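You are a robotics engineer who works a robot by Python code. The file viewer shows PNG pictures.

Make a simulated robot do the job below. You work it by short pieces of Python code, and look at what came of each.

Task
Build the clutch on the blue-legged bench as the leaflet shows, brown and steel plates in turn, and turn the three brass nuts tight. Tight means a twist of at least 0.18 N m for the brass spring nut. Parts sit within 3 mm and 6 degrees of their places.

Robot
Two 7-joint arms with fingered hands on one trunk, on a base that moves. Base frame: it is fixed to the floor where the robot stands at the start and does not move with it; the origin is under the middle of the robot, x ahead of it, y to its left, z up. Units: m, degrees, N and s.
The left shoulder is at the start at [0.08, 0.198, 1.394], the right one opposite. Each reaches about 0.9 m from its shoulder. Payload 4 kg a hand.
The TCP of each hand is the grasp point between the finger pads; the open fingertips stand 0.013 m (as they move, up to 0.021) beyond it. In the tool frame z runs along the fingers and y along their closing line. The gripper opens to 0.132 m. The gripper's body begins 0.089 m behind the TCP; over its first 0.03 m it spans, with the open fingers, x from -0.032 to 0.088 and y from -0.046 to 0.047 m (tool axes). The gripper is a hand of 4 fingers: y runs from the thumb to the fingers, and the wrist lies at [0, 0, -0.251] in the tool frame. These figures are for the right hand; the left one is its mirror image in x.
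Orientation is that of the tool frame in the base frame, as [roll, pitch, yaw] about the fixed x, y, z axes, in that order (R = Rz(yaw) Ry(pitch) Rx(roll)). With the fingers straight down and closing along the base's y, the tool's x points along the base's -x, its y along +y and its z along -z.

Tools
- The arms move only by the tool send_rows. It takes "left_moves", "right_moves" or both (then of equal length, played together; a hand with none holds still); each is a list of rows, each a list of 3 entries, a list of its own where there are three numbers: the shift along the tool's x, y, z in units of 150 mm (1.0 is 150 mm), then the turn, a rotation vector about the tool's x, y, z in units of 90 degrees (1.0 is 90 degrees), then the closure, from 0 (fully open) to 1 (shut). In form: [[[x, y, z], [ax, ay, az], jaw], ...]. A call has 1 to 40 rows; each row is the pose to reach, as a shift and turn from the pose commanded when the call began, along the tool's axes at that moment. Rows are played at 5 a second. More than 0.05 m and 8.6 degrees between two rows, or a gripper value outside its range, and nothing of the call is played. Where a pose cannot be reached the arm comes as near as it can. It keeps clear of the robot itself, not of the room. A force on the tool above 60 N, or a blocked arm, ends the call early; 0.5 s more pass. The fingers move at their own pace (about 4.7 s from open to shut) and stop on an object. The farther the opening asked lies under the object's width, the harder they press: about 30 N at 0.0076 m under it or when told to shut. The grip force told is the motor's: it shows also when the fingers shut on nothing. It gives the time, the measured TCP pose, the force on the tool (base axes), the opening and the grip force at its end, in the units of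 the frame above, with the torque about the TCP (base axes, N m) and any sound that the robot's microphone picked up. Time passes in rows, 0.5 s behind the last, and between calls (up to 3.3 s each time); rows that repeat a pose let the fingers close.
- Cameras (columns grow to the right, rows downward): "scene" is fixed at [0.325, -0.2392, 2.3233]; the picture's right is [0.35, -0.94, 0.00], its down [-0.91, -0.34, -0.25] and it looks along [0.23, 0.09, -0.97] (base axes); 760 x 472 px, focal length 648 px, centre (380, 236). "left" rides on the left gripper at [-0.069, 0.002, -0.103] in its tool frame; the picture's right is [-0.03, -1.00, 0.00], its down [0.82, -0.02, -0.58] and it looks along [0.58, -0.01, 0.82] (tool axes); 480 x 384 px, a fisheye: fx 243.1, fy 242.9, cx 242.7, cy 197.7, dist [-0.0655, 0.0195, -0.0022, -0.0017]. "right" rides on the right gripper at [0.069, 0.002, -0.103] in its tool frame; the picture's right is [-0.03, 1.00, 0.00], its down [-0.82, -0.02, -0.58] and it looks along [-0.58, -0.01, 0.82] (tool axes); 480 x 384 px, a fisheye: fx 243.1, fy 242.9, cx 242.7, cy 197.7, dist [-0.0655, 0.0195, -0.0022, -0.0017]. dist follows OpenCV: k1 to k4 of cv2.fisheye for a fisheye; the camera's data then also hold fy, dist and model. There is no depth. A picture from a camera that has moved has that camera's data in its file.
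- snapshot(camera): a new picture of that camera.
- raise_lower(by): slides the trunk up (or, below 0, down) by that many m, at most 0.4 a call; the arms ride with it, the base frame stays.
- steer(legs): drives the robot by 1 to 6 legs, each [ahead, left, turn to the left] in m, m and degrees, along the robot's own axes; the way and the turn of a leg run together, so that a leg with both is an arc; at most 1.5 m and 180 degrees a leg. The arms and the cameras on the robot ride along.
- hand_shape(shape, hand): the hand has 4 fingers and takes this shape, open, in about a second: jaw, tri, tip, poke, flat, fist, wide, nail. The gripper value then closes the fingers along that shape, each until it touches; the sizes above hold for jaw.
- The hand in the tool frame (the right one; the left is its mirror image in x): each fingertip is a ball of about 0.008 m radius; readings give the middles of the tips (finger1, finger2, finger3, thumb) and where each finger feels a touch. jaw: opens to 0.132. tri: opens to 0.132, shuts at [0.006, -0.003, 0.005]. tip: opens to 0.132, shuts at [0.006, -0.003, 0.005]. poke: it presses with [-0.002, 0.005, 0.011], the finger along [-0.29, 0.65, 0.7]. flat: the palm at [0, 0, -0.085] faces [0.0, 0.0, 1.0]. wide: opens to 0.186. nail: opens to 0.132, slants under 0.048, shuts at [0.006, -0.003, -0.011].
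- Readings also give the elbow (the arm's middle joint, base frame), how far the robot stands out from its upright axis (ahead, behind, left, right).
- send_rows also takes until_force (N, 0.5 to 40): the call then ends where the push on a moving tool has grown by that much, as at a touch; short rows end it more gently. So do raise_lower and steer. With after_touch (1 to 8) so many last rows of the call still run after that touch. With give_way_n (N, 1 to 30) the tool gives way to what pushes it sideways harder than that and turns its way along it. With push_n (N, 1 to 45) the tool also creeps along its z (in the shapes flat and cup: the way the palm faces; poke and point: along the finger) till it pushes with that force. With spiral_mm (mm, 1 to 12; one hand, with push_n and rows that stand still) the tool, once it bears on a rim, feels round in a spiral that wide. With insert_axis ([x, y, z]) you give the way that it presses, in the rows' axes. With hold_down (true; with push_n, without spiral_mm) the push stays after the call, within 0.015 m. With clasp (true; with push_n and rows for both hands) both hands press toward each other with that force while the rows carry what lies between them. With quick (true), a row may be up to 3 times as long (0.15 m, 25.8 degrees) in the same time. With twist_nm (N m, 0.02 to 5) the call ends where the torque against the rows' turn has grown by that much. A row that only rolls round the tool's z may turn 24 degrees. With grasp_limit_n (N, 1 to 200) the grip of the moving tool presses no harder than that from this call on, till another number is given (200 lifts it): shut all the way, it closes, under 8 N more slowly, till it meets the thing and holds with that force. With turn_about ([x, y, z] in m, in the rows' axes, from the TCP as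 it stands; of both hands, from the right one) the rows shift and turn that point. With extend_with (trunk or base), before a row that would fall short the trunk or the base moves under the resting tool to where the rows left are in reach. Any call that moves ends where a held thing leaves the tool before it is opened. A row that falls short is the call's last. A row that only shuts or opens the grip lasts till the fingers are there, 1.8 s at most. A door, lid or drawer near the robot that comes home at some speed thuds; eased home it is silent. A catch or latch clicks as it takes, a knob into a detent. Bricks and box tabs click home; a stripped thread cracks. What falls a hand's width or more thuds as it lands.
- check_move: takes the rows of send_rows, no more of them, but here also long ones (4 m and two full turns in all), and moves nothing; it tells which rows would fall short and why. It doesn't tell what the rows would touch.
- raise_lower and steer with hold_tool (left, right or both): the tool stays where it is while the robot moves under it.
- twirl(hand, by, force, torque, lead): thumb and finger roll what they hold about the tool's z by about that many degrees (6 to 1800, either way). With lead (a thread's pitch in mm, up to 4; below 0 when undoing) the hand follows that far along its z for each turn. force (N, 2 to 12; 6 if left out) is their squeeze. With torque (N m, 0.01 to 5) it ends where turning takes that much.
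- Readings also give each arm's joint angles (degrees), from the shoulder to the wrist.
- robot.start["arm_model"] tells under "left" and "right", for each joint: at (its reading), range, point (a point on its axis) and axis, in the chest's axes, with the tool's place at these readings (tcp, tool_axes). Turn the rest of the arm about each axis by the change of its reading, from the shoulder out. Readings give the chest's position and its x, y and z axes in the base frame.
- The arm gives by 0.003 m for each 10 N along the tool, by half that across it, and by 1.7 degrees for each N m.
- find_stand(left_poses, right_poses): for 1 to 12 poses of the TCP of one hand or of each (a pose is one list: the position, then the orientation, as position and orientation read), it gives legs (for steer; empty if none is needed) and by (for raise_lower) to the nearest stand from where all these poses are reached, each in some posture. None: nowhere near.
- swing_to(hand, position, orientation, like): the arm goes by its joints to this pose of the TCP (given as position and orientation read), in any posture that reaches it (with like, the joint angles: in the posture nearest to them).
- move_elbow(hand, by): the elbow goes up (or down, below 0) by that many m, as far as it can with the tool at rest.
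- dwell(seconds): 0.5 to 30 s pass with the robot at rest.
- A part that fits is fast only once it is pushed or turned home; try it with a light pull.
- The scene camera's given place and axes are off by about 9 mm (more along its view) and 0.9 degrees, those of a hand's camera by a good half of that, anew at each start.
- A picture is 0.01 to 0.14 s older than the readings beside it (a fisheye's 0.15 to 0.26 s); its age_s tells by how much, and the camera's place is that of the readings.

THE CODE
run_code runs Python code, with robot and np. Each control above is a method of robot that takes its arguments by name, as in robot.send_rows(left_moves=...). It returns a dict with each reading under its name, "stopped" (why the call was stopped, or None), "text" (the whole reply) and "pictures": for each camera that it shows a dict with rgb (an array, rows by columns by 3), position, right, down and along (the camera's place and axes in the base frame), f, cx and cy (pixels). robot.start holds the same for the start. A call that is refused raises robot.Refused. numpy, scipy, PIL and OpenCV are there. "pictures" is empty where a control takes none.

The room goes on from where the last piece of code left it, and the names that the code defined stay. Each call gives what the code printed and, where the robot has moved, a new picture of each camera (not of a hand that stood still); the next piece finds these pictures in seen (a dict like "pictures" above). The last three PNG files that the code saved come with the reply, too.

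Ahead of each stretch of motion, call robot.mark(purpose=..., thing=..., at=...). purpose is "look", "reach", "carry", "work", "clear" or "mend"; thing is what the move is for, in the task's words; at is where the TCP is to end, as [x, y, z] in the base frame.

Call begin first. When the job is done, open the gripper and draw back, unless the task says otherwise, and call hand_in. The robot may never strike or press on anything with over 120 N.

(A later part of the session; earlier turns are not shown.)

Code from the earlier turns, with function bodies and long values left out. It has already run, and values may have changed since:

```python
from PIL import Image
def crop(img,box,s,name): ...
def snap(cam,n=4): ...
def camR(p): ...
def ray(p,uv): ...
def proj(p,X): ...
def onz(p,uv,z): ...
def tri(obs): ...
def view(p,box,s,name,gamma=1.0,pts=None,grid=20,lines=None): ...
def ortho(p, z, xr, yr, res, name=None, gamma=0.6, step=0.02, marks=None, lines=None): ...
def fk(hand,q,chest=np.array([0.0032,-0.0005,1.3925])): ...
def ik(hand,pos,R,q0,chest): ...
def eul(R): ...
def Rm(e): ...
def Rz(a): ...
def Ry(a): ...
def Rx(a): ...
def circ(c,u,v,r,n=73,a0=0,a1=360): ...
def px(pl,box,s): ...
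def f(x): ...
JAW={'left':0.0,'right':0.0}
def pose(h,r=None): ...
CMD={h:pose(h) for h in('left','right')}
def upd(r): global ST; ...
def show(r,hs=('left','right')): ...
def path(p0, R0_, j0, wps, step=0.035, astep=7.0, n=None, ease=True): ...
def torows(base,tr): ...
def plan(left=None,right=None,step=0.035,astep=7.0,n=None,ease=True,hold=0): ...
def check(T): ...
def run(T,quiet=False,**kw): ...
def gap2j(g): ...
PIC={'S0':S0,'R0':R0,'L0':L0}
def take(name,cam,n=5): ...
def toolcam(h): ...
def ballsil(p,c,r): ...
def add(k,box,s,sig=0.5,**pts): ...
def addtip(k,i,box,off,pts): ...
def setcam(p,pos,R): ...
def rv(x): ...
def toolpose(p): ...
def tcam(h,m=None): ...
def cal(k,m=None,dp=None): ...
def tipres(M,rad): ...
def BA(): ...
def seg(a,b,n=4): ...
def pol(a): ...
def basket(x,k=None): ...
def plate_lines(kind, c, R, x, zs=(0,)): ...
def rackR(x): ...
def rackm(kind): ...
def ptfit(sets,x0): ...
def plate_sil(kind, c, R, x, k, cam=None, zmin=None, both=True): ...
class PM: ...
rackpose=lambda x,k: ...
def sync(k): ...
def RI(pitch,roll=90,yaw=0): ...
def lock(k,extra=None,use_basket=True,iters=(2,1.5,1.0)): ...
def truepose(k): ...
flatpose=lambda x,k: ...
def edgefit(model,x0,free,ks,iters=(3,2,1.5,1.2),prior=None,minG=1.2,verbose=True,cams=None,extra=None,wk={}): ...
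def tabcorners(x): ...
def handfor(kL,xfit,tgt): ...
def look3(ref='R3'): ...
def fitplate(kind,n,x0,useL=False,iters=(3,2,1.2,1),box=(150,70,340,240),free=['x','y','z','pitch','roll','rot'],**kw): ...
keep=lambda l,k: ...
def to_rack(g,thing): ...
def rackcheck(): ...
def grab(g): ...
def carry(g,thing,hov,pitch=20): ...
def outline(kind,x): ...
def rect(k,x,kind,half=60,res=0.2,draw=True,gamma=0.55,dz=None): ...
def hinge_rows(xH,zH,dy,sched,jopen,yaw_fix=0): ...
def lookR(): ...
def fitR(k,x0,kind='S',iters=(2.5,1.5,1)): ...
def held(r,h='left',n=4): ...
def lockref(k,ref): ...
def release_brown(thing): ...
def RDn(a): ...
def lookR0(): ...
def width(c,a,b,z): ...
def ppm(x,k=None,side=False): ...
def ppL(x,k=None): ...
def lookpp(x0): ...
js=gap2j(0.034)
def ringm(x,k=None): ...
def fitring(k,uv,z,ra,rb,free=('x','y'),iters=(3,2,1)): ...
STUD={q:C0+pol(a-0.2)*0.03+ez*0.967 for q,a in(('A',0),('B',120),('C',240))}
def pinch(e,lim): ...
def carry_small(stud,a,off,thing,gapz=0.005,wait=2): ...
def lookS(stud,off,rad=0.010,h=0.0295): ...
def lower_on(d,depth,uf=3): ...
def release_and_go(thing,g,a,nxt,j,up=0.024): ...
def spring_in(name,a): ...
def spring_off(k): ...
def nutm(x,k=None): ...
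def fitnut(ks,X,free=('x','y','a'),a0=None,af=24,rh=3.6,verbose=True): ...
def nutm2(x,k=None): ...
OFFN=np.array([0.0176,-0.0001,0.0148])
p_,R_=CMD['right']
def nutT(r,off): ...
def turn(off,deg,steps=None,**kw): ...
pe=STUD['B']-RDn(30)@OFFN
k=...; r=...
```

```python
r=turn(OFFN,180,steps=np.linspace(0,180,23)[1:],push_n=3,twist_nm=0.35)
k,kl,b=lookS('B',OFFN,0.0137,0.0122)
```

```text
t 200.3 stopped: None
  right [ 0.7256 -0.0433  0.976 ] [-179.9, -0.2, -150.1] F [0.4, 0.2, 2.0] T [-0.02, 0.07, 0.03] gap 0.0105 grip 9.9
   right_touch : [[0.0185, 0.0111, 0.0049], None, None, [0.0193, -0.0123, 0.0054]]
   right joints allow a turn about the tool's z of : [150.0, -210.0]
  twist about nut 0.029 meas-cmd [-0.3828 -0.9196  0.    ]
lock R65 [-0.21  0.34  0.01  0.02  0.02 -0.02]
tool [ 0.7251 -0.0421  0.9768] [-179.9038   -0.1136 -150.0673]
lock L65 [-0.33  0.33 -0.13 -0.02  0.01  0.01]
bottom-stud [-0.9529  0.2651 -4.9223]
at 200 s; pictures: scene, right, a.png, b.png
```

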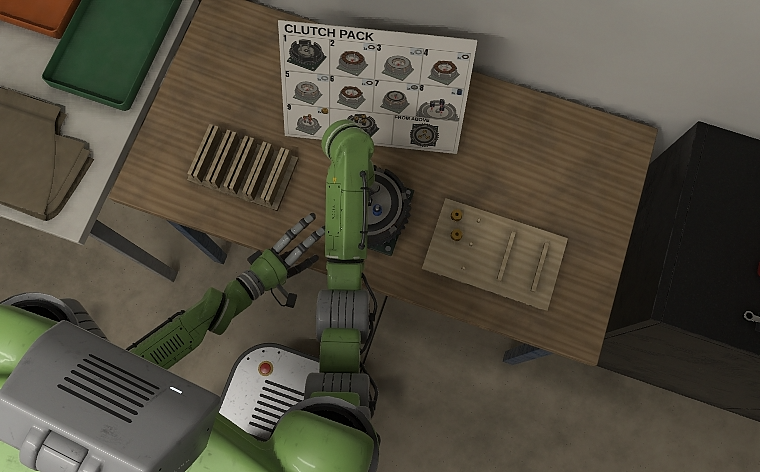

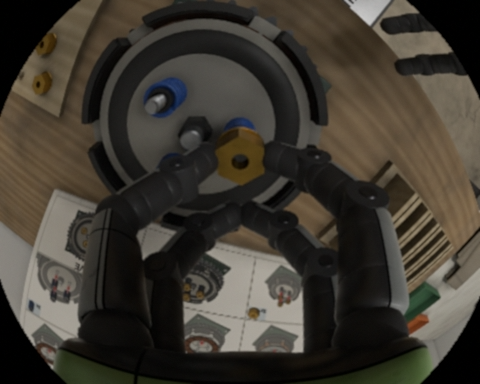

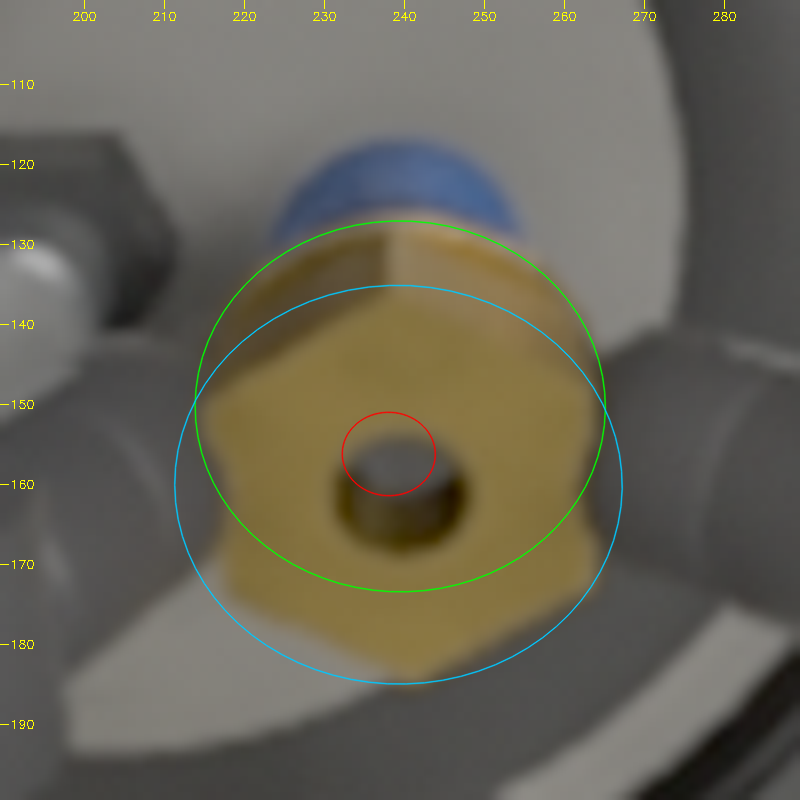

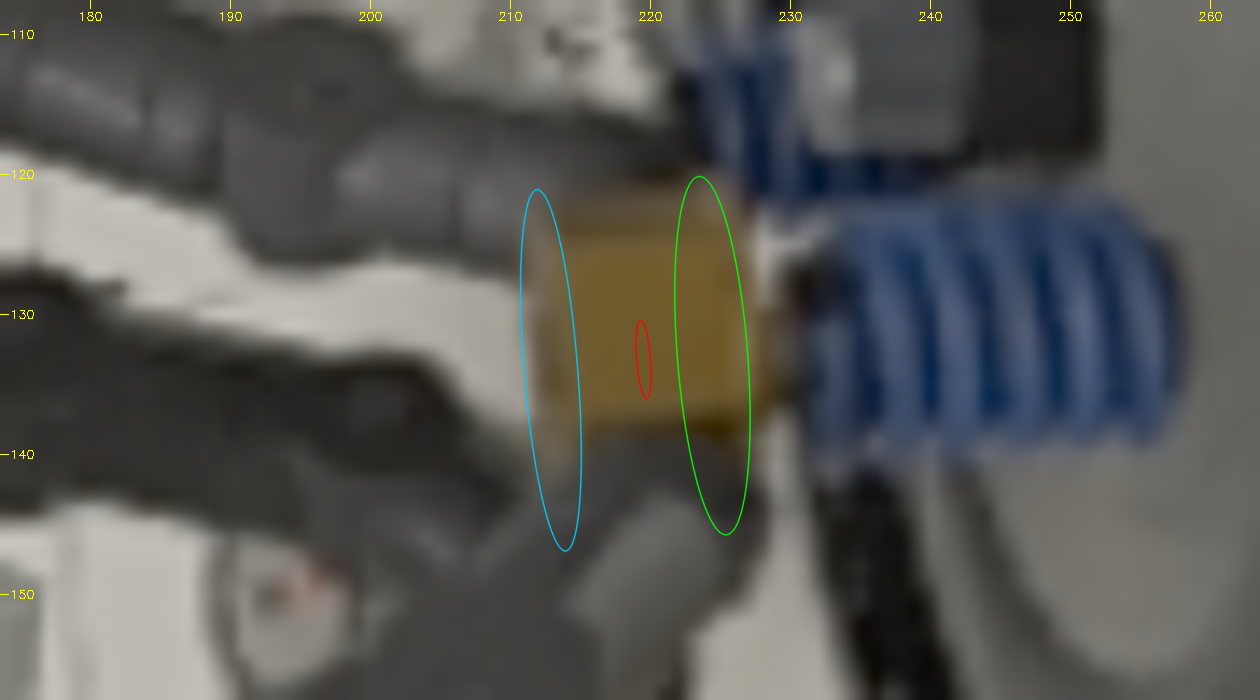

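```python
def strip(ks,box,s,name,gamma=0.55):
    ims=[]
    for q in ks:
        view(PIC[q],box,s,'tmp.jpg',gamma,grid=5);ims.append(np.array(Image.open('tmp.jpg')))
    Image.fromarray(np.hstack(ims)).save(name)
take('L65b','left',25)
strip(['L63','L64','L65b'],(203,115,241,151),14,'a.png')
for q in('L63','L64','L65b'):
    I=PIC[q]['rgb'].astype(float)
    print(q);print(np.round(I[126:145:2,222:235,:].mean(2)).astype(int))
```

```text
L63
[[108 115 124 119 117 122 125  84  48  29  19  20  28]
 [130 129 126 129 132 128 112  55  14   4   7   8  18]
 [ 84  75  68  58  45  35  34  30  25  15  13  18  15]
 [ 22  26  29  26  29  34  41  44  41  37  41  44  32]
 [ 21  19  21  27  33  39  43  40  37  33  34  45  34]
 [ 64  65  68  70  74  78  80  50  30  23  27  43  33]
 [132 132 133 132 131 131 128  87  51  32  39  44  34]
 [130 128 125 117 110 104  99  84  56  43  58  54  39]
 [109 110 112 114 119 123 126 123  83  43  33  40  26]
 [129 129 129 128 128 128 130 132 102  58  16  19  16]]
L64
[[ 28  20  20  25  48  85 108  80  53  37  13  12  21]
 [ 18  17  17  23  42  70  87  43  10   1   1   2   8]
 [ 19  19  19  23  24  26  34  28  17   6   3   7   7]
 [ 19  20  20  20  21  19   8  10  11  10  10  25  21]
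 [ 20  20  20  24  25  24  14   9   8   9  13  29  24]
 [ 21  21  22  25  29  38  54  32  17  11  11  30  25]
 [ 20  19  19  19  26  50  90  71  42  20  18  29  26]
 [ 13  13  13  17  22  46  89  74  47  32  41  37  27]
 [  9  10  11  17  20  51 109 116  80  40  24  30  21]
 [ 11  10   7   9  30  73 126 128  95  50  12  16  13]]
L65b
[[ 43  43  43  41  42  62 114  80  47  33  19  17  23]
 [ 42  42  42  38  38  51  77  43  13   3   7   8   9]
 [ 42  42  41  41  45  49  37  27  18  10  11  20  18]
 [ 40  40  39  39  48  55  35  34  28  21  30  41  32]
 [ 40  40  39  39  46  48  29  26  21  16  19  35  29]
 [ 41  40  38  35  37  35  23  17  11  13  23  33  27]
 [ 16  13  11  11  16  25  38  66  47  19  23  30  24]
 [ 17  16  15  15  15  27  57  85  60  30  33  37  33]
 [ 19  16  15  14  12  19  43  85  67  34  23  31  20]
 [ 47  38  20  12  12  11  22  61  65  46  13  11   9]]
at 200 s; pictures: a.png
```

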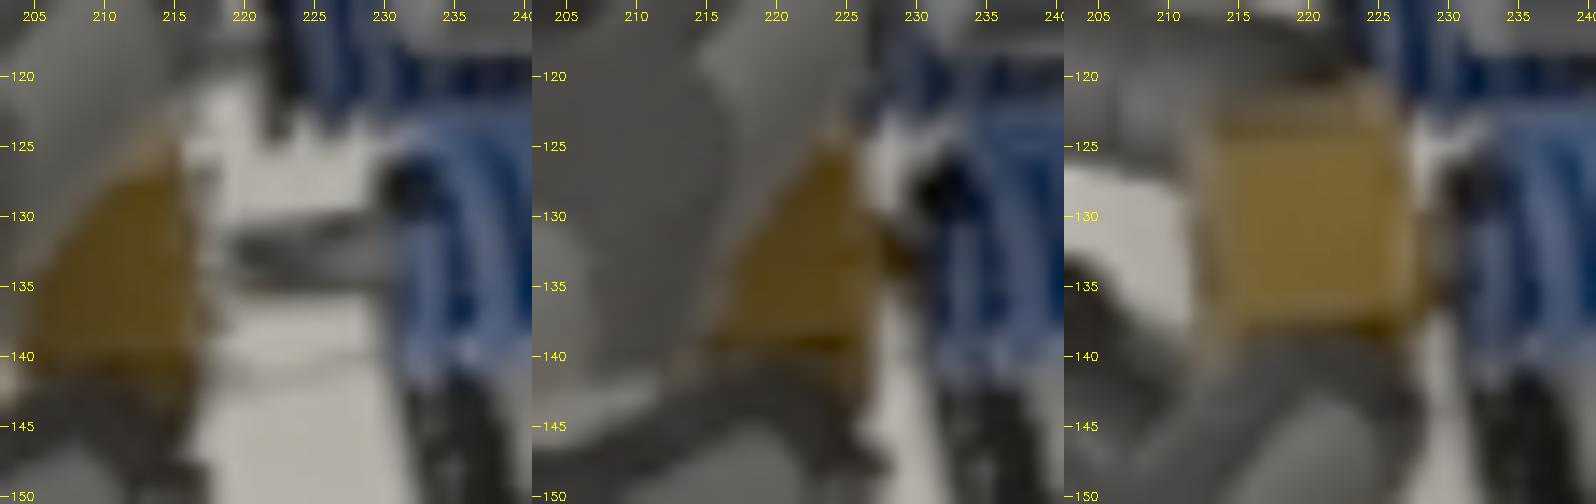

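```python
def cura(): 
    a=(eul(CMD['right'][1])[2]%360)-180
    return a+360 if a<-125 else a
def ease(deg,mx):
    n=int(np.ceil(abs(deg)/mx+1));w=np.ones(n);w[0]=w[-1]=0.5
    return np.cumsum(w)/w.sum()*deg
def regrip(off,back,dz=0,dxy=(0,0),lim=10):
    p_,R_=CMD['right'];c=p_+R_@off;a=cura();d=np.array([dxy[0],dxy[1],-dz])
    T=[(p_,R_,js)]+[(c+d*t/back-RDn(a+t)@off,RDn(a+t),js) for t in ease(back,23)]
    T+=[(T[-1][0],T[-1][1],1.0)]
    r=run({'right':T},quiet=True,quick=True,grasp_limit_n=lim)
    print('regrip t',r['time_s'],r['stopped'],'F',r['right_ft_force'],'grip',r['right_gripper_force'],r.get('right_touch'));return r
def stroke(off,deg,dz,mx=15,**kw):
    p_,R_=CMD['right'];c=p_+R_@off;a=cura()
    T=[(c-[0,0,dz*t/deg]-RDn(a-t)@off,RDn(a-t),1.0) for t in ease(deg,mx)]
    if mx>8.5: kw['quick']=True
    r=run({'right':T},**kw)
    if r['stopped'] is not None:
        an=cura();CMD['right']=(c-[0,0,dz*(a-an)/deg]-RDn(an)@off,RDn(an))
    print('  twist about nut %.3f'%nutT(r,off),'a',round(cura(),1));return r
r=regrip(OFFN,180,dz=0.0015)
k1=lookR()
r=stroke(OFFN,180,0.0009,twist_nm=0.3)
k,kl,b=lookS('B',OFFN,0.0137,0.0122)
strip([k1,k],(200,110,280,195),8,'a.png')
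strip(['L65b',kl],(203,115,241,151),14,'b.png')
print(np.round(PIC[kl]['rgb'].astype(float)[126:145:2,222:235,:].mean(2)).astype(int))
```

```text
regrip t 206.1 None F [-0.2, 2.1, 1.3] grip 9.8 [[0.0178, 0.0115, 0.0065], None, None, [0.0183, -0.0118, 0.0074]]
lock R66 [ 0.43 -0.61 -0.44 -0.01 -0.02 -0.08]
tool [ 0.6954 -0.06    0.9728] [179.6991  -0.2665  30.006 ]
t 209.2 stopped: None
  right [ 0.7267 -0.0432  0.9719] [-179.7, -0.2, -150.2] F [-1.6, 1.8, 2.5] T [0.04, 0.09, 0.01] gap 0.0128 grip 10.4
   right_touch : [[0.0181, 0.0114, 0.0075], None, None, [0.0173, -0.0122, 0.0066]]
   right joints allow a turn about the tool's z of : [150.0, -210.0]
  meas-cmd right [ 0.7172 -0.8196 -1.7   ] [-0.36  0.02 -0.2 ] 
  twist about nut 0.052 a 30.0
lock R67 [ 1.09  0.45 -1.16  0.07 -0.01  0.05]
tool [ 0.7273 -0.0423  0.9715] [-179.7483   -0.1399 -150.1014]
lock L67 [-0.16  0.19 -0.2  -0.01  0.01 -0.01]
bottom-stud [  1.2595   0.0222 -10.2159]
[[41 41 39 38 39 42 56 42 30 26 15 14 21]
 [40 40 40 39 41 40 28 19 10  4  6  8 12]
 [39 39 38 38 42 46 39 37 30 17 11 20 17]
 [38 37 37 37 45 53 39 28 17 12 22 37 31]
 [37 37 36 36 41 47 46 29 18 13 14 29 27]
 [38 37 36 34 34 35 36 20 13 12 10 22 21]
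 [22 20 20 18 21 26 31 39 26 12 17 21 22]
 [19 18 16 15 14 14 22 50 37 16 17 26 27]
 [19 22 26 20 15 12 11 12 14 17 19 30 19]
 [34 44 49 49 36 21 10 11 15 17 13 12  7]]
at 209 s; pictures: scene, right, a.png, b.png
```

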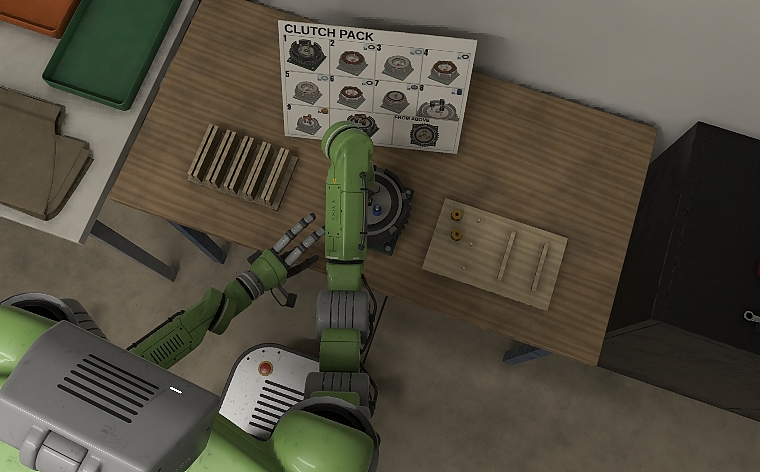

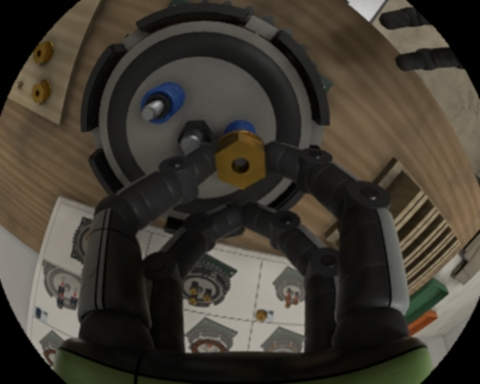

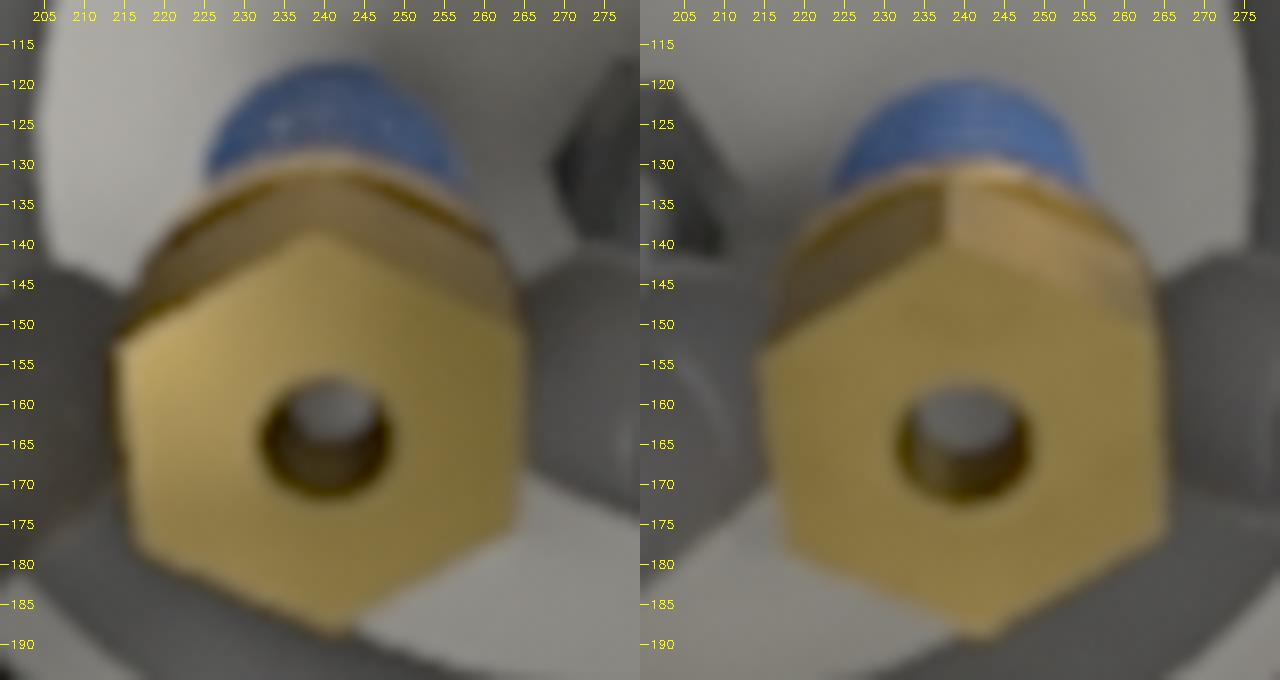

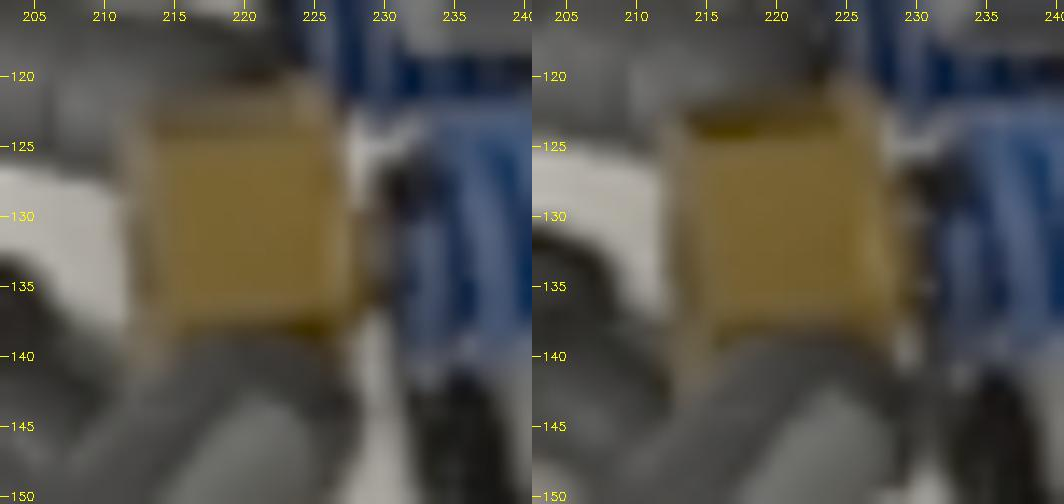

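```python
def topedge(q,rows,u0,u1):
    I=PIC[q]['rgb'].astype(float)[rows[0]:rows[1],u0:u1,2].mean(0);h=(I[:2].mean()+I[-2:].mean())/2
    i=np.argmax(I<h);return u0+i-1+(I[i-1]-h)/(I[i-1]-I[i])
print([round(topedge(q,(129,132),208,217),2) for q in('L65b','L67')])
for i in range(2):
    r=regrip(OFFN,180,dz=-0.001 if i==0 else 0)
    if r['stopped']: break
    r=stroke(OFFN,180,0.00075,twist_nm=0.25)
    k,kl,b=lookS('B',OFFN,0.0137,0.0122);print('top edge',round(topedge(kl,(129,132),208,218),2))
    if r['stopped'] or nutT(r,OFFN)>0.14: break
strip([k],(200,110,280,195),8,'a.png')
strip(['L67',kl],(203,115,241,151),14,'b.png')
```

```text
[np.float64(211.13), np.float64(211.72)]
regrip t 214.1 None F [0.3, 0.3, 1.1] grip 7.6 [[0.0179, 0.0107, 0.0067], None, None, [0.0176, -0.0141, 0.0067]]
t 217.1 stopped: None
  right [ 0.7261 -0.0414  0.9724] [179.9, -0.2, -150.1] F [-1.9, 3.5, 1.7] T [0.08, 0.1, -0.08] gap 0.0117 grip 10.0
   right_touch : [[0.018, 0.0116, 0.0075], None, None, [0.0183, -0.0117, 0.0054]]
   right joints allow a turn about the tool's z of : [150.0, -210.0]
  meas-cmd right [ 0.1172  0.9804 -1.45  ] [-0.01  0.22 -0.1 ] 
  twist about nut -0.010 a 30.0
lock R68 [-0.16  0.47 -0.47  0.02  0.01  0.04]
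tool [ 0.7256 -0.0413  0.9728] [ 179.858    -0.1472 -150.0901]
lock L68 [-0.41  0.39 -0.09  0.   -0.01  0.03]
bottom-stud [-0.4693  1.0796 -8.9161]
top edge 212.29
regrip t 222.4 None F [0.7, -1.2, 1.4] grip 10.4 [[0.0174, 0.0102, 0.0072], None, None, [0.0176, -0.0137, 0.0061]]
t 225.6 stopped: None
  right [ 0.7249 -0.0413  0.9713] [-180.0, 0.1, -150.3] F [-0.5, 4.3, 0.1] T [0.09, 0.06, -0.03] gap 0.014 grip 10.0
   right_touch : [[0.0175, 0.0104, 0.0076], None, None, [0.0178, -0.0132, 0.005]]
   right joints allow a turn about the tool's z of : [150.0, -210.0]
  meas-cmd right [-1.0828  1.0804 -1.8   ] [ 0.05 -0.09 -0.3 ] 
  twist about nut 0.040 a 30.0
lock R69 [ 0.64 -0.12 -0.69 -0.01  0.   -0.04]
tool [ 0.7256 -0.0409  0.9712] [-179.9675    0.1208 -150.3909]
lock L69 [-0.49  0.24 -1.21 -0.02  0.01 -0.01]
bottom-stud [ -0.3807   1.6061 -10.6008]
top edge 213.14
at 226 s; pictures: scene, a.png, b.png
```

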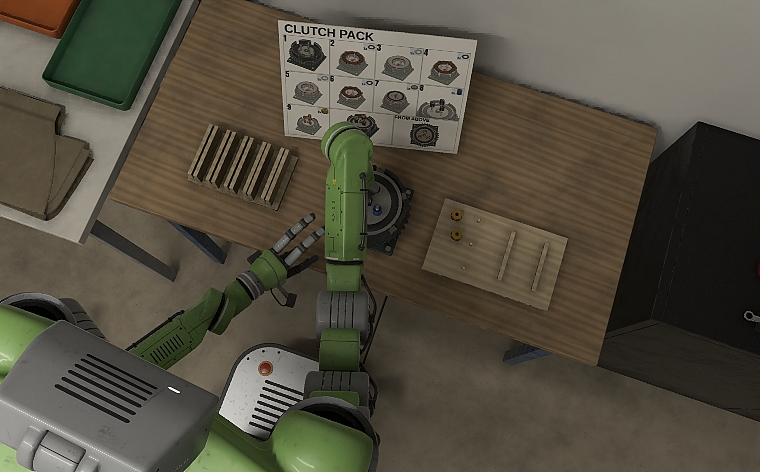

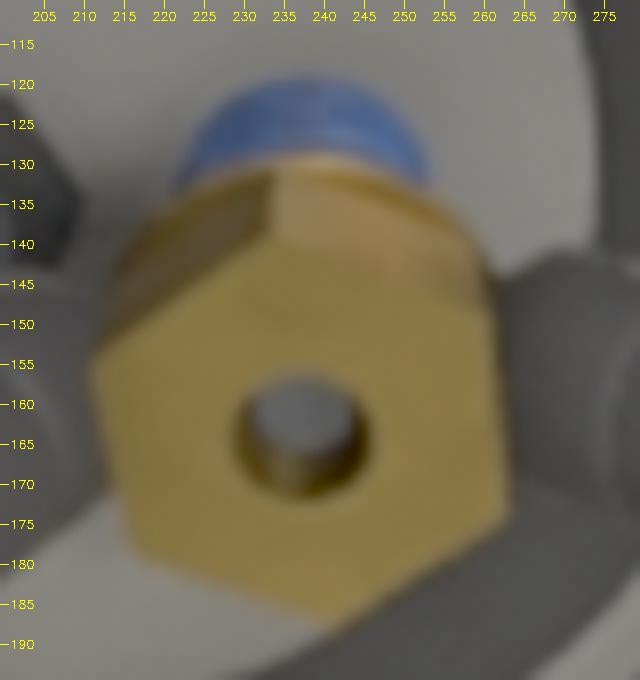

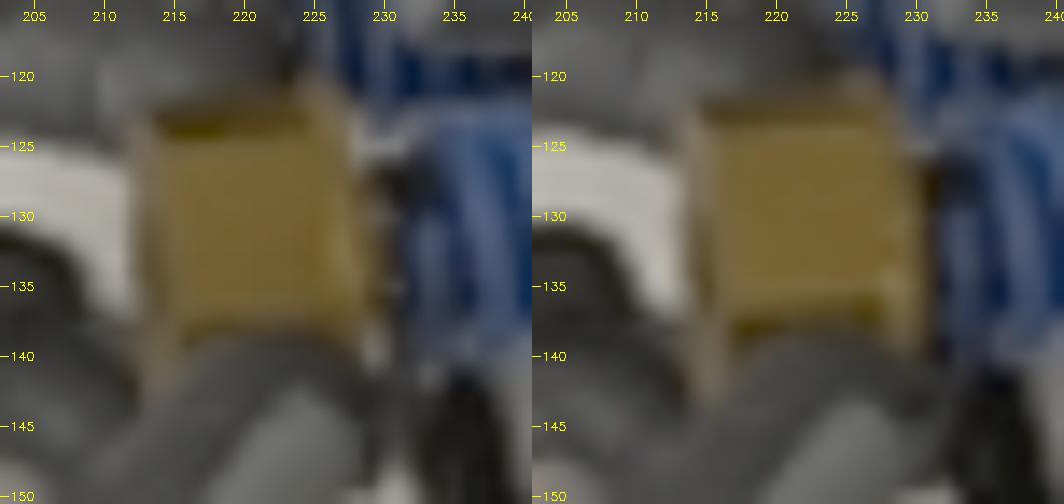

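```python
def nutlag(k,stud,ztop,off):
    P_,R_=truepose(k);a=(eul(R_)[2]%360)-180;best=None
    X=np.array([STUD[stud][0],STUD[stud][1],ztop])
    x=fitnut([k],X,af=23.5,rh=4.1,verbose=False)
    x=edgefit(nutm,x,['x','y','z','a'],[k],iters=(1.5,1),verbose=False)
    d=(x['a']-a+30)%60-30;Xn=np.array([x['x'],x['y'],x['z']])/1000
    print('  nut-stud',((Xn-STUD[stud])*1000).round(2),'corner',round(x['a']%60,1),'lag',round(d,1),'in tool',(R_.T@(Xn-P_)*1000).round(2));return d,x
for q,z in(('R64',0.974),('R65',0.9733),('R66',0.9733),('R67',0.9725),('R68',0.9718),('R69',0.971)): d,x=nutlag(q,'B',z,OFFN)
ZT=0.971
for i in range(2):
    r=regrip(OFFN,180+d)
    if r['stopped']: break
    r=stroke(OFFN,180+d,0.00075,twist_nm=0.22);ZT-=0.00075
    k,kl,b=lookS('B',OFFN,0.0137,0.0122);print('top edge',round(topedge(kl,(129,132),209,219),2))
    d,x=nutlag(k,'B',ZT,OFFN)
    if r['stopped'] or nutT(r,OFFN)>0.14 or abs(d)>12: break
strip([k],(200,110,280,195),8,'a.png')
strip(['L69',kl],(203,115,241,151),14,'b.png')
```

```text
nut-stud [-0.62 -0.58  6.47] corner 29.3 lag -0.8 in tool [17.51 -0.11  2.9 ]
  nut-stud [-1.05  0.52  7.41] corner 31.0 lag 1.1 in tool [17.58  0.15  2.47]
  nut-stud [-0.18 -0.34  6.5 ] corner 30.2 lag 0.2 in tool [17.39  0.3  -0.61]
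  nut-stud [1.62 0.8  5.01] corner 32.4 lag 2.5 in tool [16.94  0.33 -0.43]
  nut-stud [0.19 0.91 5.69] corner 33.3 lag 3.4 in tool [17.15 -0.53  0.19]
  nut-stud [0.14 0.9  4.69] corner 35.1 lag 5.5 in tool [17.47 -0.98 -0.49]
regrip t 231.1 None F [1.2, -1.1, 1.3] grip 10.1 [[0.0179, 0.0114, 0.0061], None, None, [0.0185, -0.0134, 0.0068]]
t 234.3 stopped: None
  right [ 0.7252 -0.0422  0.9687] [-179.7, 0.0, -150.1] F [-1.8, 3.2, 2.6] T [0.08, 0.09, -0.01] gap 0.0142 grip 9.9
   right_touch : [[0.0182, 0.0116, 0.0074], None, None, [0.0179, -0.0123, 0.0054]]
   right joints allow a turn about the tool's z of : [150.0, -210.0]
  meas-cmd right [-0.7828  0.1804 -3.65  ] [-0.26 -0.15 -0.1 ] 
  twist about nut 0.055 a 30.0
lock R70 [-0.4   0.01 -0.49  0.01  0.04 -0.02]
tool [ 0.7244 -0.0426  0.9696] [-179.7802   -0.0295 -150.1588]
lock L70 [-0.44  0.45 -0.53  0.01 -0.01  0.02]
bottom-stud [ -1.6123  -0.2476 -12.1713]
top edge 213.45
  nut-stud [-0.75 -0.32  2.83] corner 30.9 lag 1.0 in tool [16.9  -0.65 -0.2 ]
regrip t 239.2 None F [-0.3, 0.3, 0.4] grip 7.8 [[0.0174, 0.0108, 0.0067], None, None, [0.0187, -0.0125, 0.0072]]
t 242.5 stopped: None
  right [ 0.7254 -0.0417  0.9706] [-179.9, -0.1, -150.2] F [-0.9, 2.3, 1.7] T [0.04, 0.08, 0.03] gap 0.0118 grip 10.0
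   right_touch : [[0.0176, 0.0118, 0.0069], None, None, [0.0179, -0.0122, 0.0063]]
   right joints allow a turn about the tool's z of : [150.0, -210.0]
  meas-cmd right [-0.5828  0.6804 -1.    ] [-0.14  0.04 -0.2 ] 
  twist about nut 0.073 a 30.0
lock R71 [ 0.61  0.6  -1.    0.06 -0.05  0.04]
tool [ 0.7256 -0.042   0.9699] [-179.891     0.0343 -150.1361]
lock L71 [-0.22  0.66 -1.23  0.01 -0.    0.01]
bottom-stud [ -0.4077   0.4132 -11.9239]
top edge 214.13
  nut-stud [0.05 0.59 3.19] corner 32.7 lag 2.9 in tool [17.11 -0.2  -0.32]
at 243 s; pictures: scene, a.png, b.png
```

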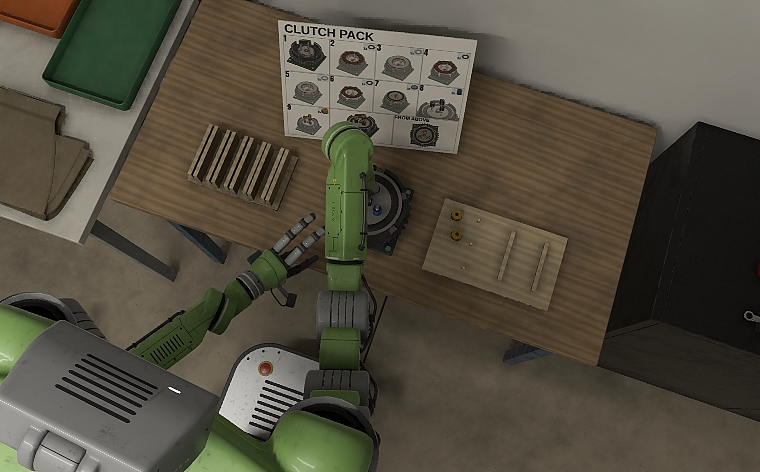

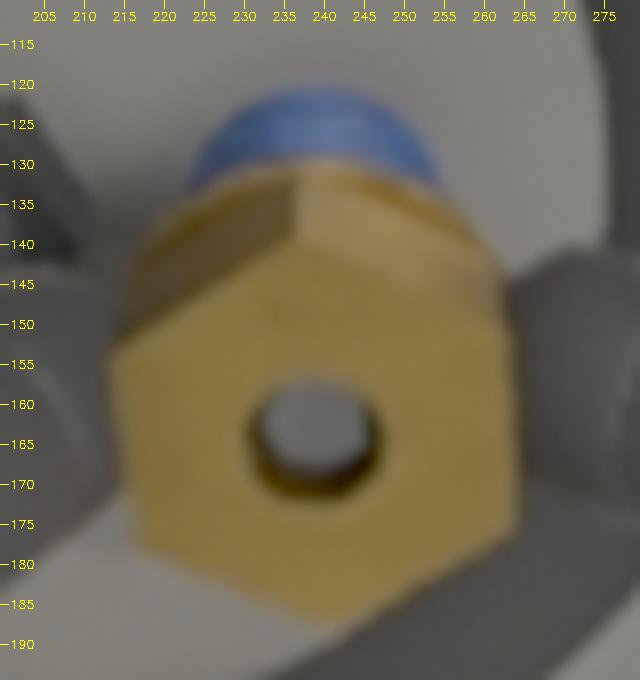

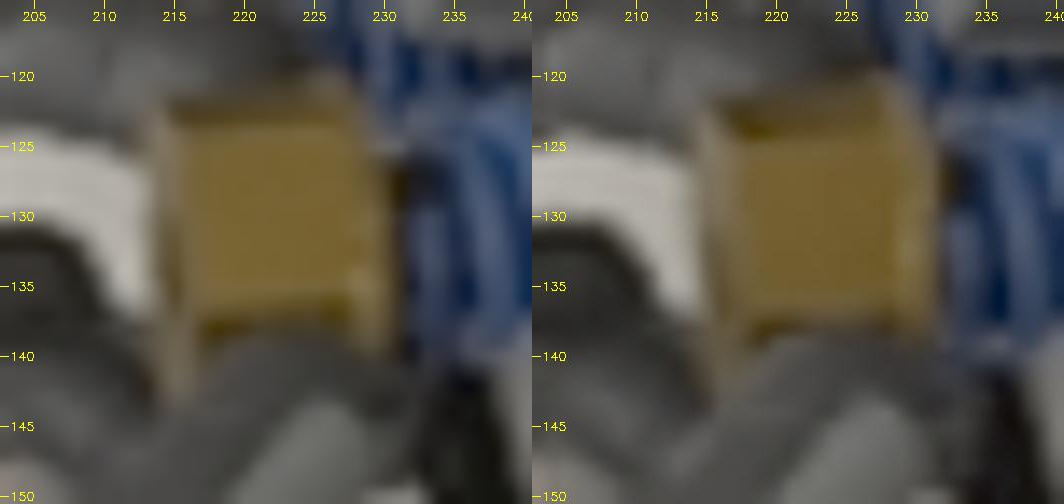

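```python
ZT=0.9702;NS=6
for i in range(3):
    r=regrip(OFFN,180+d)
    if r['stopped']: break
    r=stroke(OFFN,180+d,0.0006,mx=10,twist_nm=0.25);ZT-=0.0006;NS+=1
    k,kl,b=lookS('B',OFFN,0.0137,0.0122);print('top edge',round(topedge(kl,(129,132),210,220),2))
    d,x=nutlag(k,'B',ZT,OFFN)
    if r['stopped'] or nutT(r,OFFN)>0.12 or abs(d)>10: break
print(NS)
strip([k],(200,110,280,195),8,'a.png')
strip(['L71',kl],(203,115,241,151),14,'b.png')
```

```text
regrip t 247.8 None F [1.6, -0.2, 0.9] grip 8.3 [[0.0182, 0.0108, 0.0061], None, None, [0.0183, -0.0138, 0.0067]]
t 252.3 stopped: None
  right [ 0.7252 -0.0419  0.9702] [-179.8, -0.3, -150.3] F [-3.4, 2.3, 0.8] T [0.07, 0.07, -0.04] gap 0.0134 grip 9.9
   right_touch : [[0.018, 0.0113, 0.0067], None, None, [0.0187, -0.0127, 0.0043]]
   right joints allow a turn about the tool's z of : [150.0, -210.0]
  meas-cmd right [-0.7828  0.4804 -0.8   ] [-0.32  0.16 -0.3 ] 
  twist about nut 0.025 a 30.0
lock R72 [ 1.04 -0.06 -0.86  0.01 -0.01 -0.  ]
tool [ 0.7261 -0.042   0.9693] [-179.8566   -0.2452 -150.2476]
lock L72 [-0.26  0.78 -0.9  -0.    0.02  0.04]
bottom-stud [  0.0438   0.3986 -12.3867]
top edge 214.6
  nut-stud [ 0.82 -0.03  3.21] corner 31.3 lag 1.5 in tool [17.21 -0.9  -0.79]
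regrip t 257.6 None F [-0.1, -0.2, 0.5] grip 7.5 [[0.0179, 0.0105, 0.0068], None, None, [0.0188, -0.0144, 0.0063]]
t 262.1 stopped: None
  right [ 0.7282 -0.042   0.9698] [-179.9, 0.3, -150.1] F [-1.6, 2.8, 1.3] T [0.04, 0.08, -0.05] gap 0.0132 grip 10.3
   right_touch : [[0.018, 0.0125, 0.0059], None, None, [0.0181, -0.0121, 0.0052]]
   right joints allow a turn about the tool's z of : [150.0, -210.0]
  meas-cmd right [ 2.2172  0.3804 -0.6   ] [ 0.06 -0.31 -0.1 ] 
  twist about nut 0.007 a 30.0
lock R73 [-0.18  0.27 -1.45  0.03  0.03  0.16]
tool [ 0.7269 -0.0417  0.9685] [-179.9767    0.3326 -149.9189]
lock L73 [-0.39  0.47 -0.55  0.02 -0.01  0.01]
bottom-stud [  1.0238   0.6671 -13.4451]
top edge 215.12
  nut-stud [0.97 0.63 1.63] corner 32.3 lag 2.2 in tool [17.57 -0.11 -0.28]
regrip t 267.4 None F [0.6, 0.3, 1.6] grip 8.4 [[0.0187, 0.0099, 0.0064], None, None, [0.0192, -0.0127, 0.0069]]
t 270.8 stopped: stopped in row 12 (right hand): the torque grew by the amount asked; the commanded pose is now the measured one
  right [ 0.705  -0.0371  0.9684] [179.7, -0.6, -66.9] F [-1.1, -1.0, 0.0] T [-0.02, -0.04, 0.2] gap 0.0126 grip 9.9
   right_touch : [[0.0163, 0.0111, 0.0044], None, None, [0.0198, -0.0125, 0.0046]]
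   right joints allow a turn about the tool's z of : [230.0, -130.0]
   stopped in row 12 (right hand) : the torque grew by the amount asked; the commanded pose is now the measured one
  meas-cmd right [0. 0. 0.] [0. 0. 0.] 
  twist about nut 0.225 a 113.1
lock R74 [-0.22 -0.2  -0.97  0.02  0.04 -0.09]
tool [ 0.7039 -0.0365  0.9675] [179.7685  -0.551  -66.9633]
lock L74 [-0.39 -0.19 -0.41 -0.01 -0.03 -0.04]
bottom-stud [  0.1224  -1.5733 -14.1525]
top edge 215.0
  nut-stud [-0.19 -0.07  1.68] corner 9.9 lag 16.9 in tool [16.25 -0.33 -1.05]
9
at 271 s; pictures: scene, right, a.png, b.png
```

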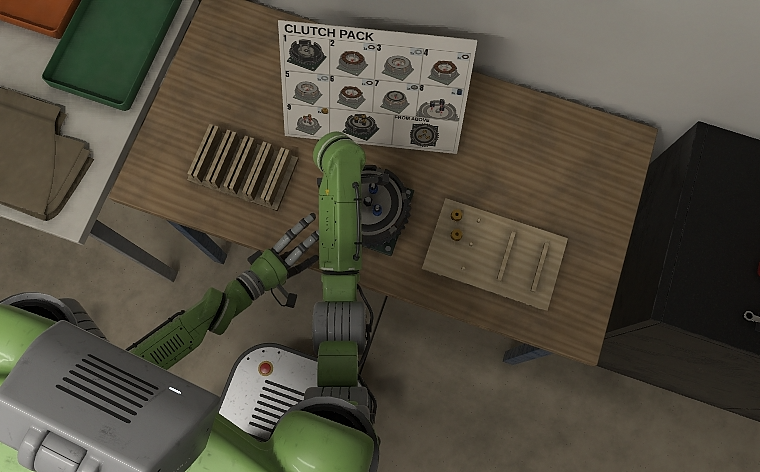

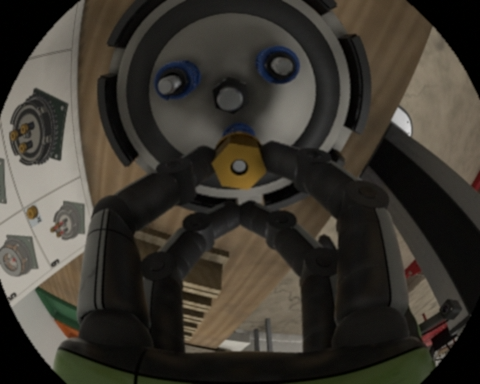

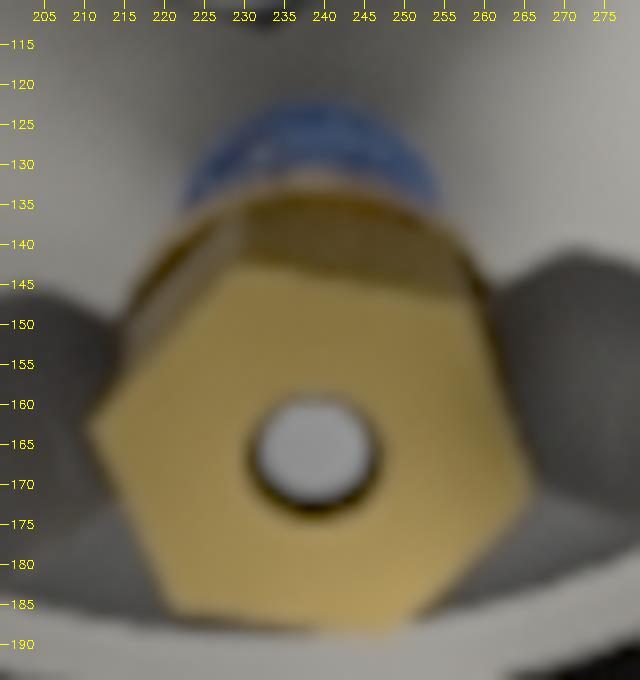

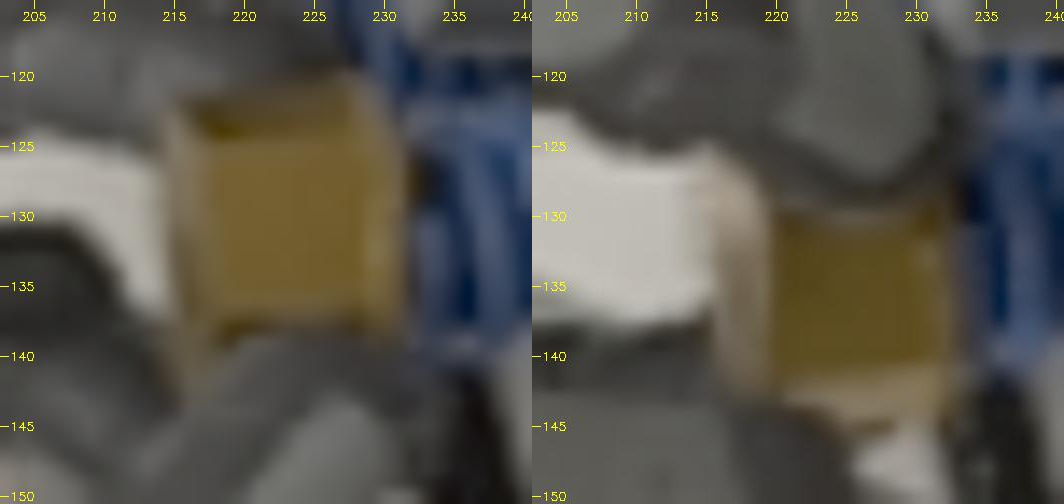

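```python
def snug(off,deg=14,tw=0.11,lim=18):
    p_,R_=CMD['right'];c=p_+R_@off
    T=[(p_,R_,1.0)]+[(c-Rz(-t)@R_@off,Rz(-t)@R_,1.0) for t in np.arange(1.5,deg+0.1,1.5)]
    r=run({'right':T},grasp_limit_n=lim,twist_nm=tw);print('  twist about nut %.3f'%nutT(r,off));return r
sync(k)
r=snug(np.array([0.0168,-0.0003,0.006]),deg=12)
k,kl,b=lookS('B',OFFN,0.0137,0.0122)
d,x=nutlag(k,'B',0.9686,OFFN)
strip(['R74',k],(200,110,280,195),8,'a.png')
strip(['L74',kl],(203,115,241,151),14,'b.png')
```

```text
t 271.9 stopped: stopped in row 3 (right hand): the torque grew by the amount asked; the commanded pose is now the measured one
  right [ 0.7054 -0.0369  0.9682] [179.7, -0.6, -67.8] F [-0.6, 0.9, 0.4] T [0.03, 0.02, 0.26] gap 0.0127 grip 18.0
   right_touch : [[0.017, 0.0118, 0.0051], None, None, [0.0186, -0.0125, 0.0053]]
   right joints allow a turn about the tool's z of : [230.0, -130.0]
   stopped in row 3 (right hand) : the torque grew by the amount asked; the commanded pose is now the measured one
  meas-cmd right [0. 0. 0.] [0. 0. 0.] 
  twist about nut 0.263
lock R75 [-0.84  0.18 -1.07  0.01  0.06 -0.01]
tool [ 0.7044 -0.0362  0.9673] [179.6595  -0.5275 -67.7187]
lock L75 [-0.37 -0.13 -0.28 -0.01 -0.02 -0.01]
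bottom-stud [  0.3373  -1.3808 -14.2948]
  nut-stud [-0.17 -0.12  1.68] corner 9.2 lag 16.9 in tool [16.39 -0.02 -1.19]
at 272 s; pictures: scene, a.png, b.png
```

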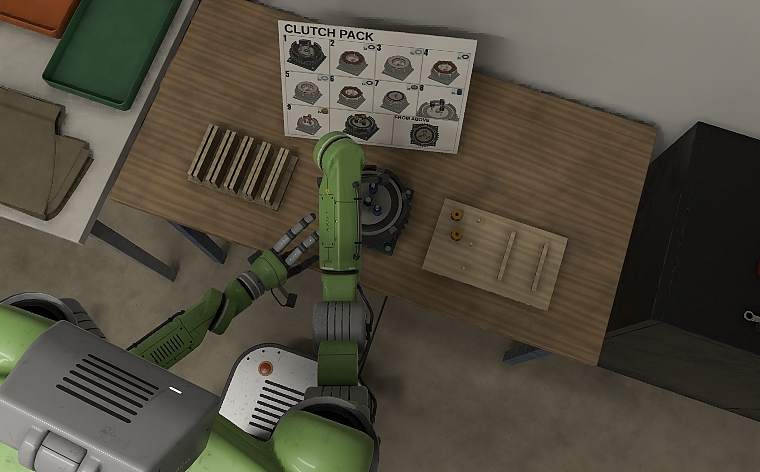

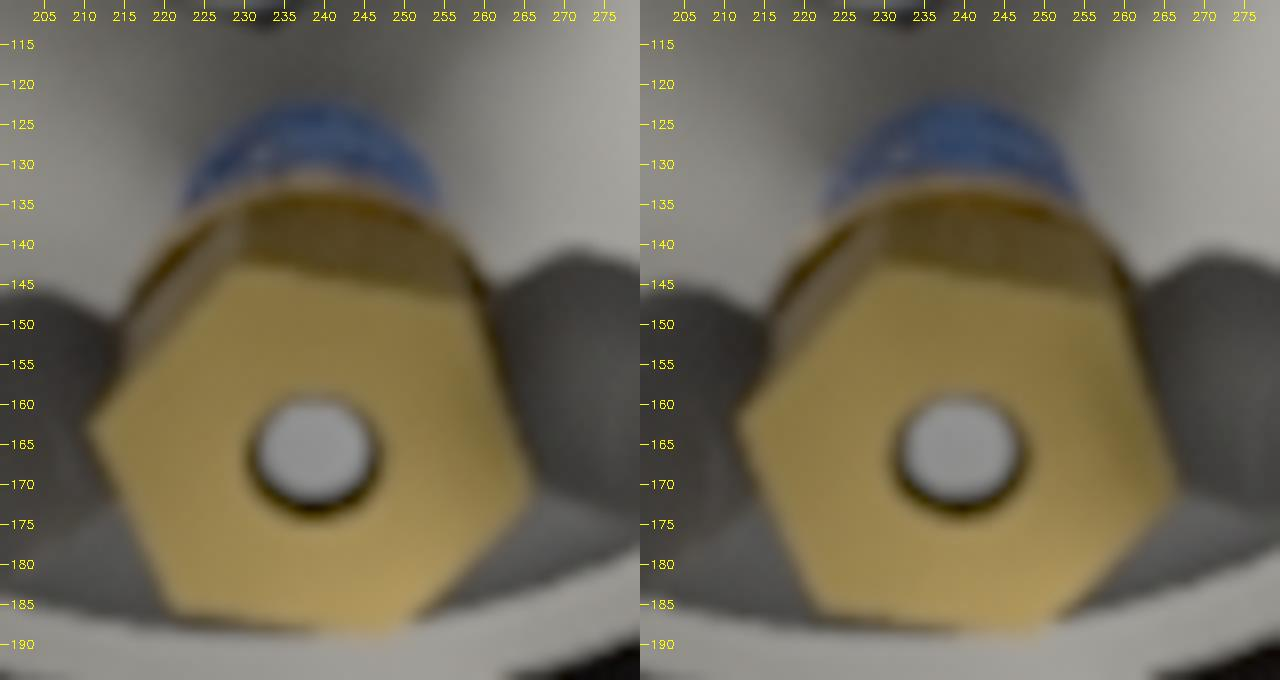

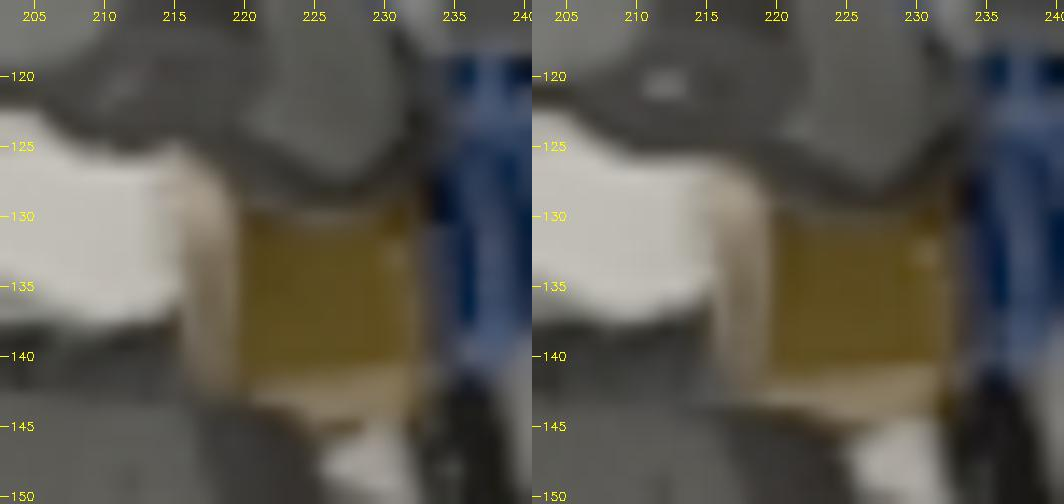

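```python
P_,R_=truepose(k)
def caps(P_,R_,ys,sl=(0.017,0.022)):
    out=[]
    for (xx,yy) in((0.018,ys[0]),(0.018,-ys[0]),(-0.018,ys[1]),(-0.018,-ys[1])):
        a_=np.array([xx,yy,0.005]);b_=a_+[0,np.sign(yy)*sl[0],-sl[1]]
        out.append(np.array([P_+R_@(a_+(b_-a_)*t) for t in np.linspace(0,1,12)]))
    return out
C_=caps(P_,R_,(0.018,0.0058))
view(PIC[kl],(150,85,250,185),9,'a.png',0.55,lines=[proj(cal(kl),l) for l in C_],grid=10)
view(PIC[k],(140,110,340,260),6,'b.png',0.55,lines=[proj(cal(k),l) for l in C_],grid=10)
for q in('R64','R73'):
    pass
P2,R2=truepose('R64');C2=caps(P2,R2,(0.017,0.0058))
view(PIC['L64'],(150,85,250,185),9,'c.png',0.55,lines=[proj(cal('L64'),l) for l in C2],grid=10)
```

```text
at 272 s; pictures: a.png, b.png, c.png
```

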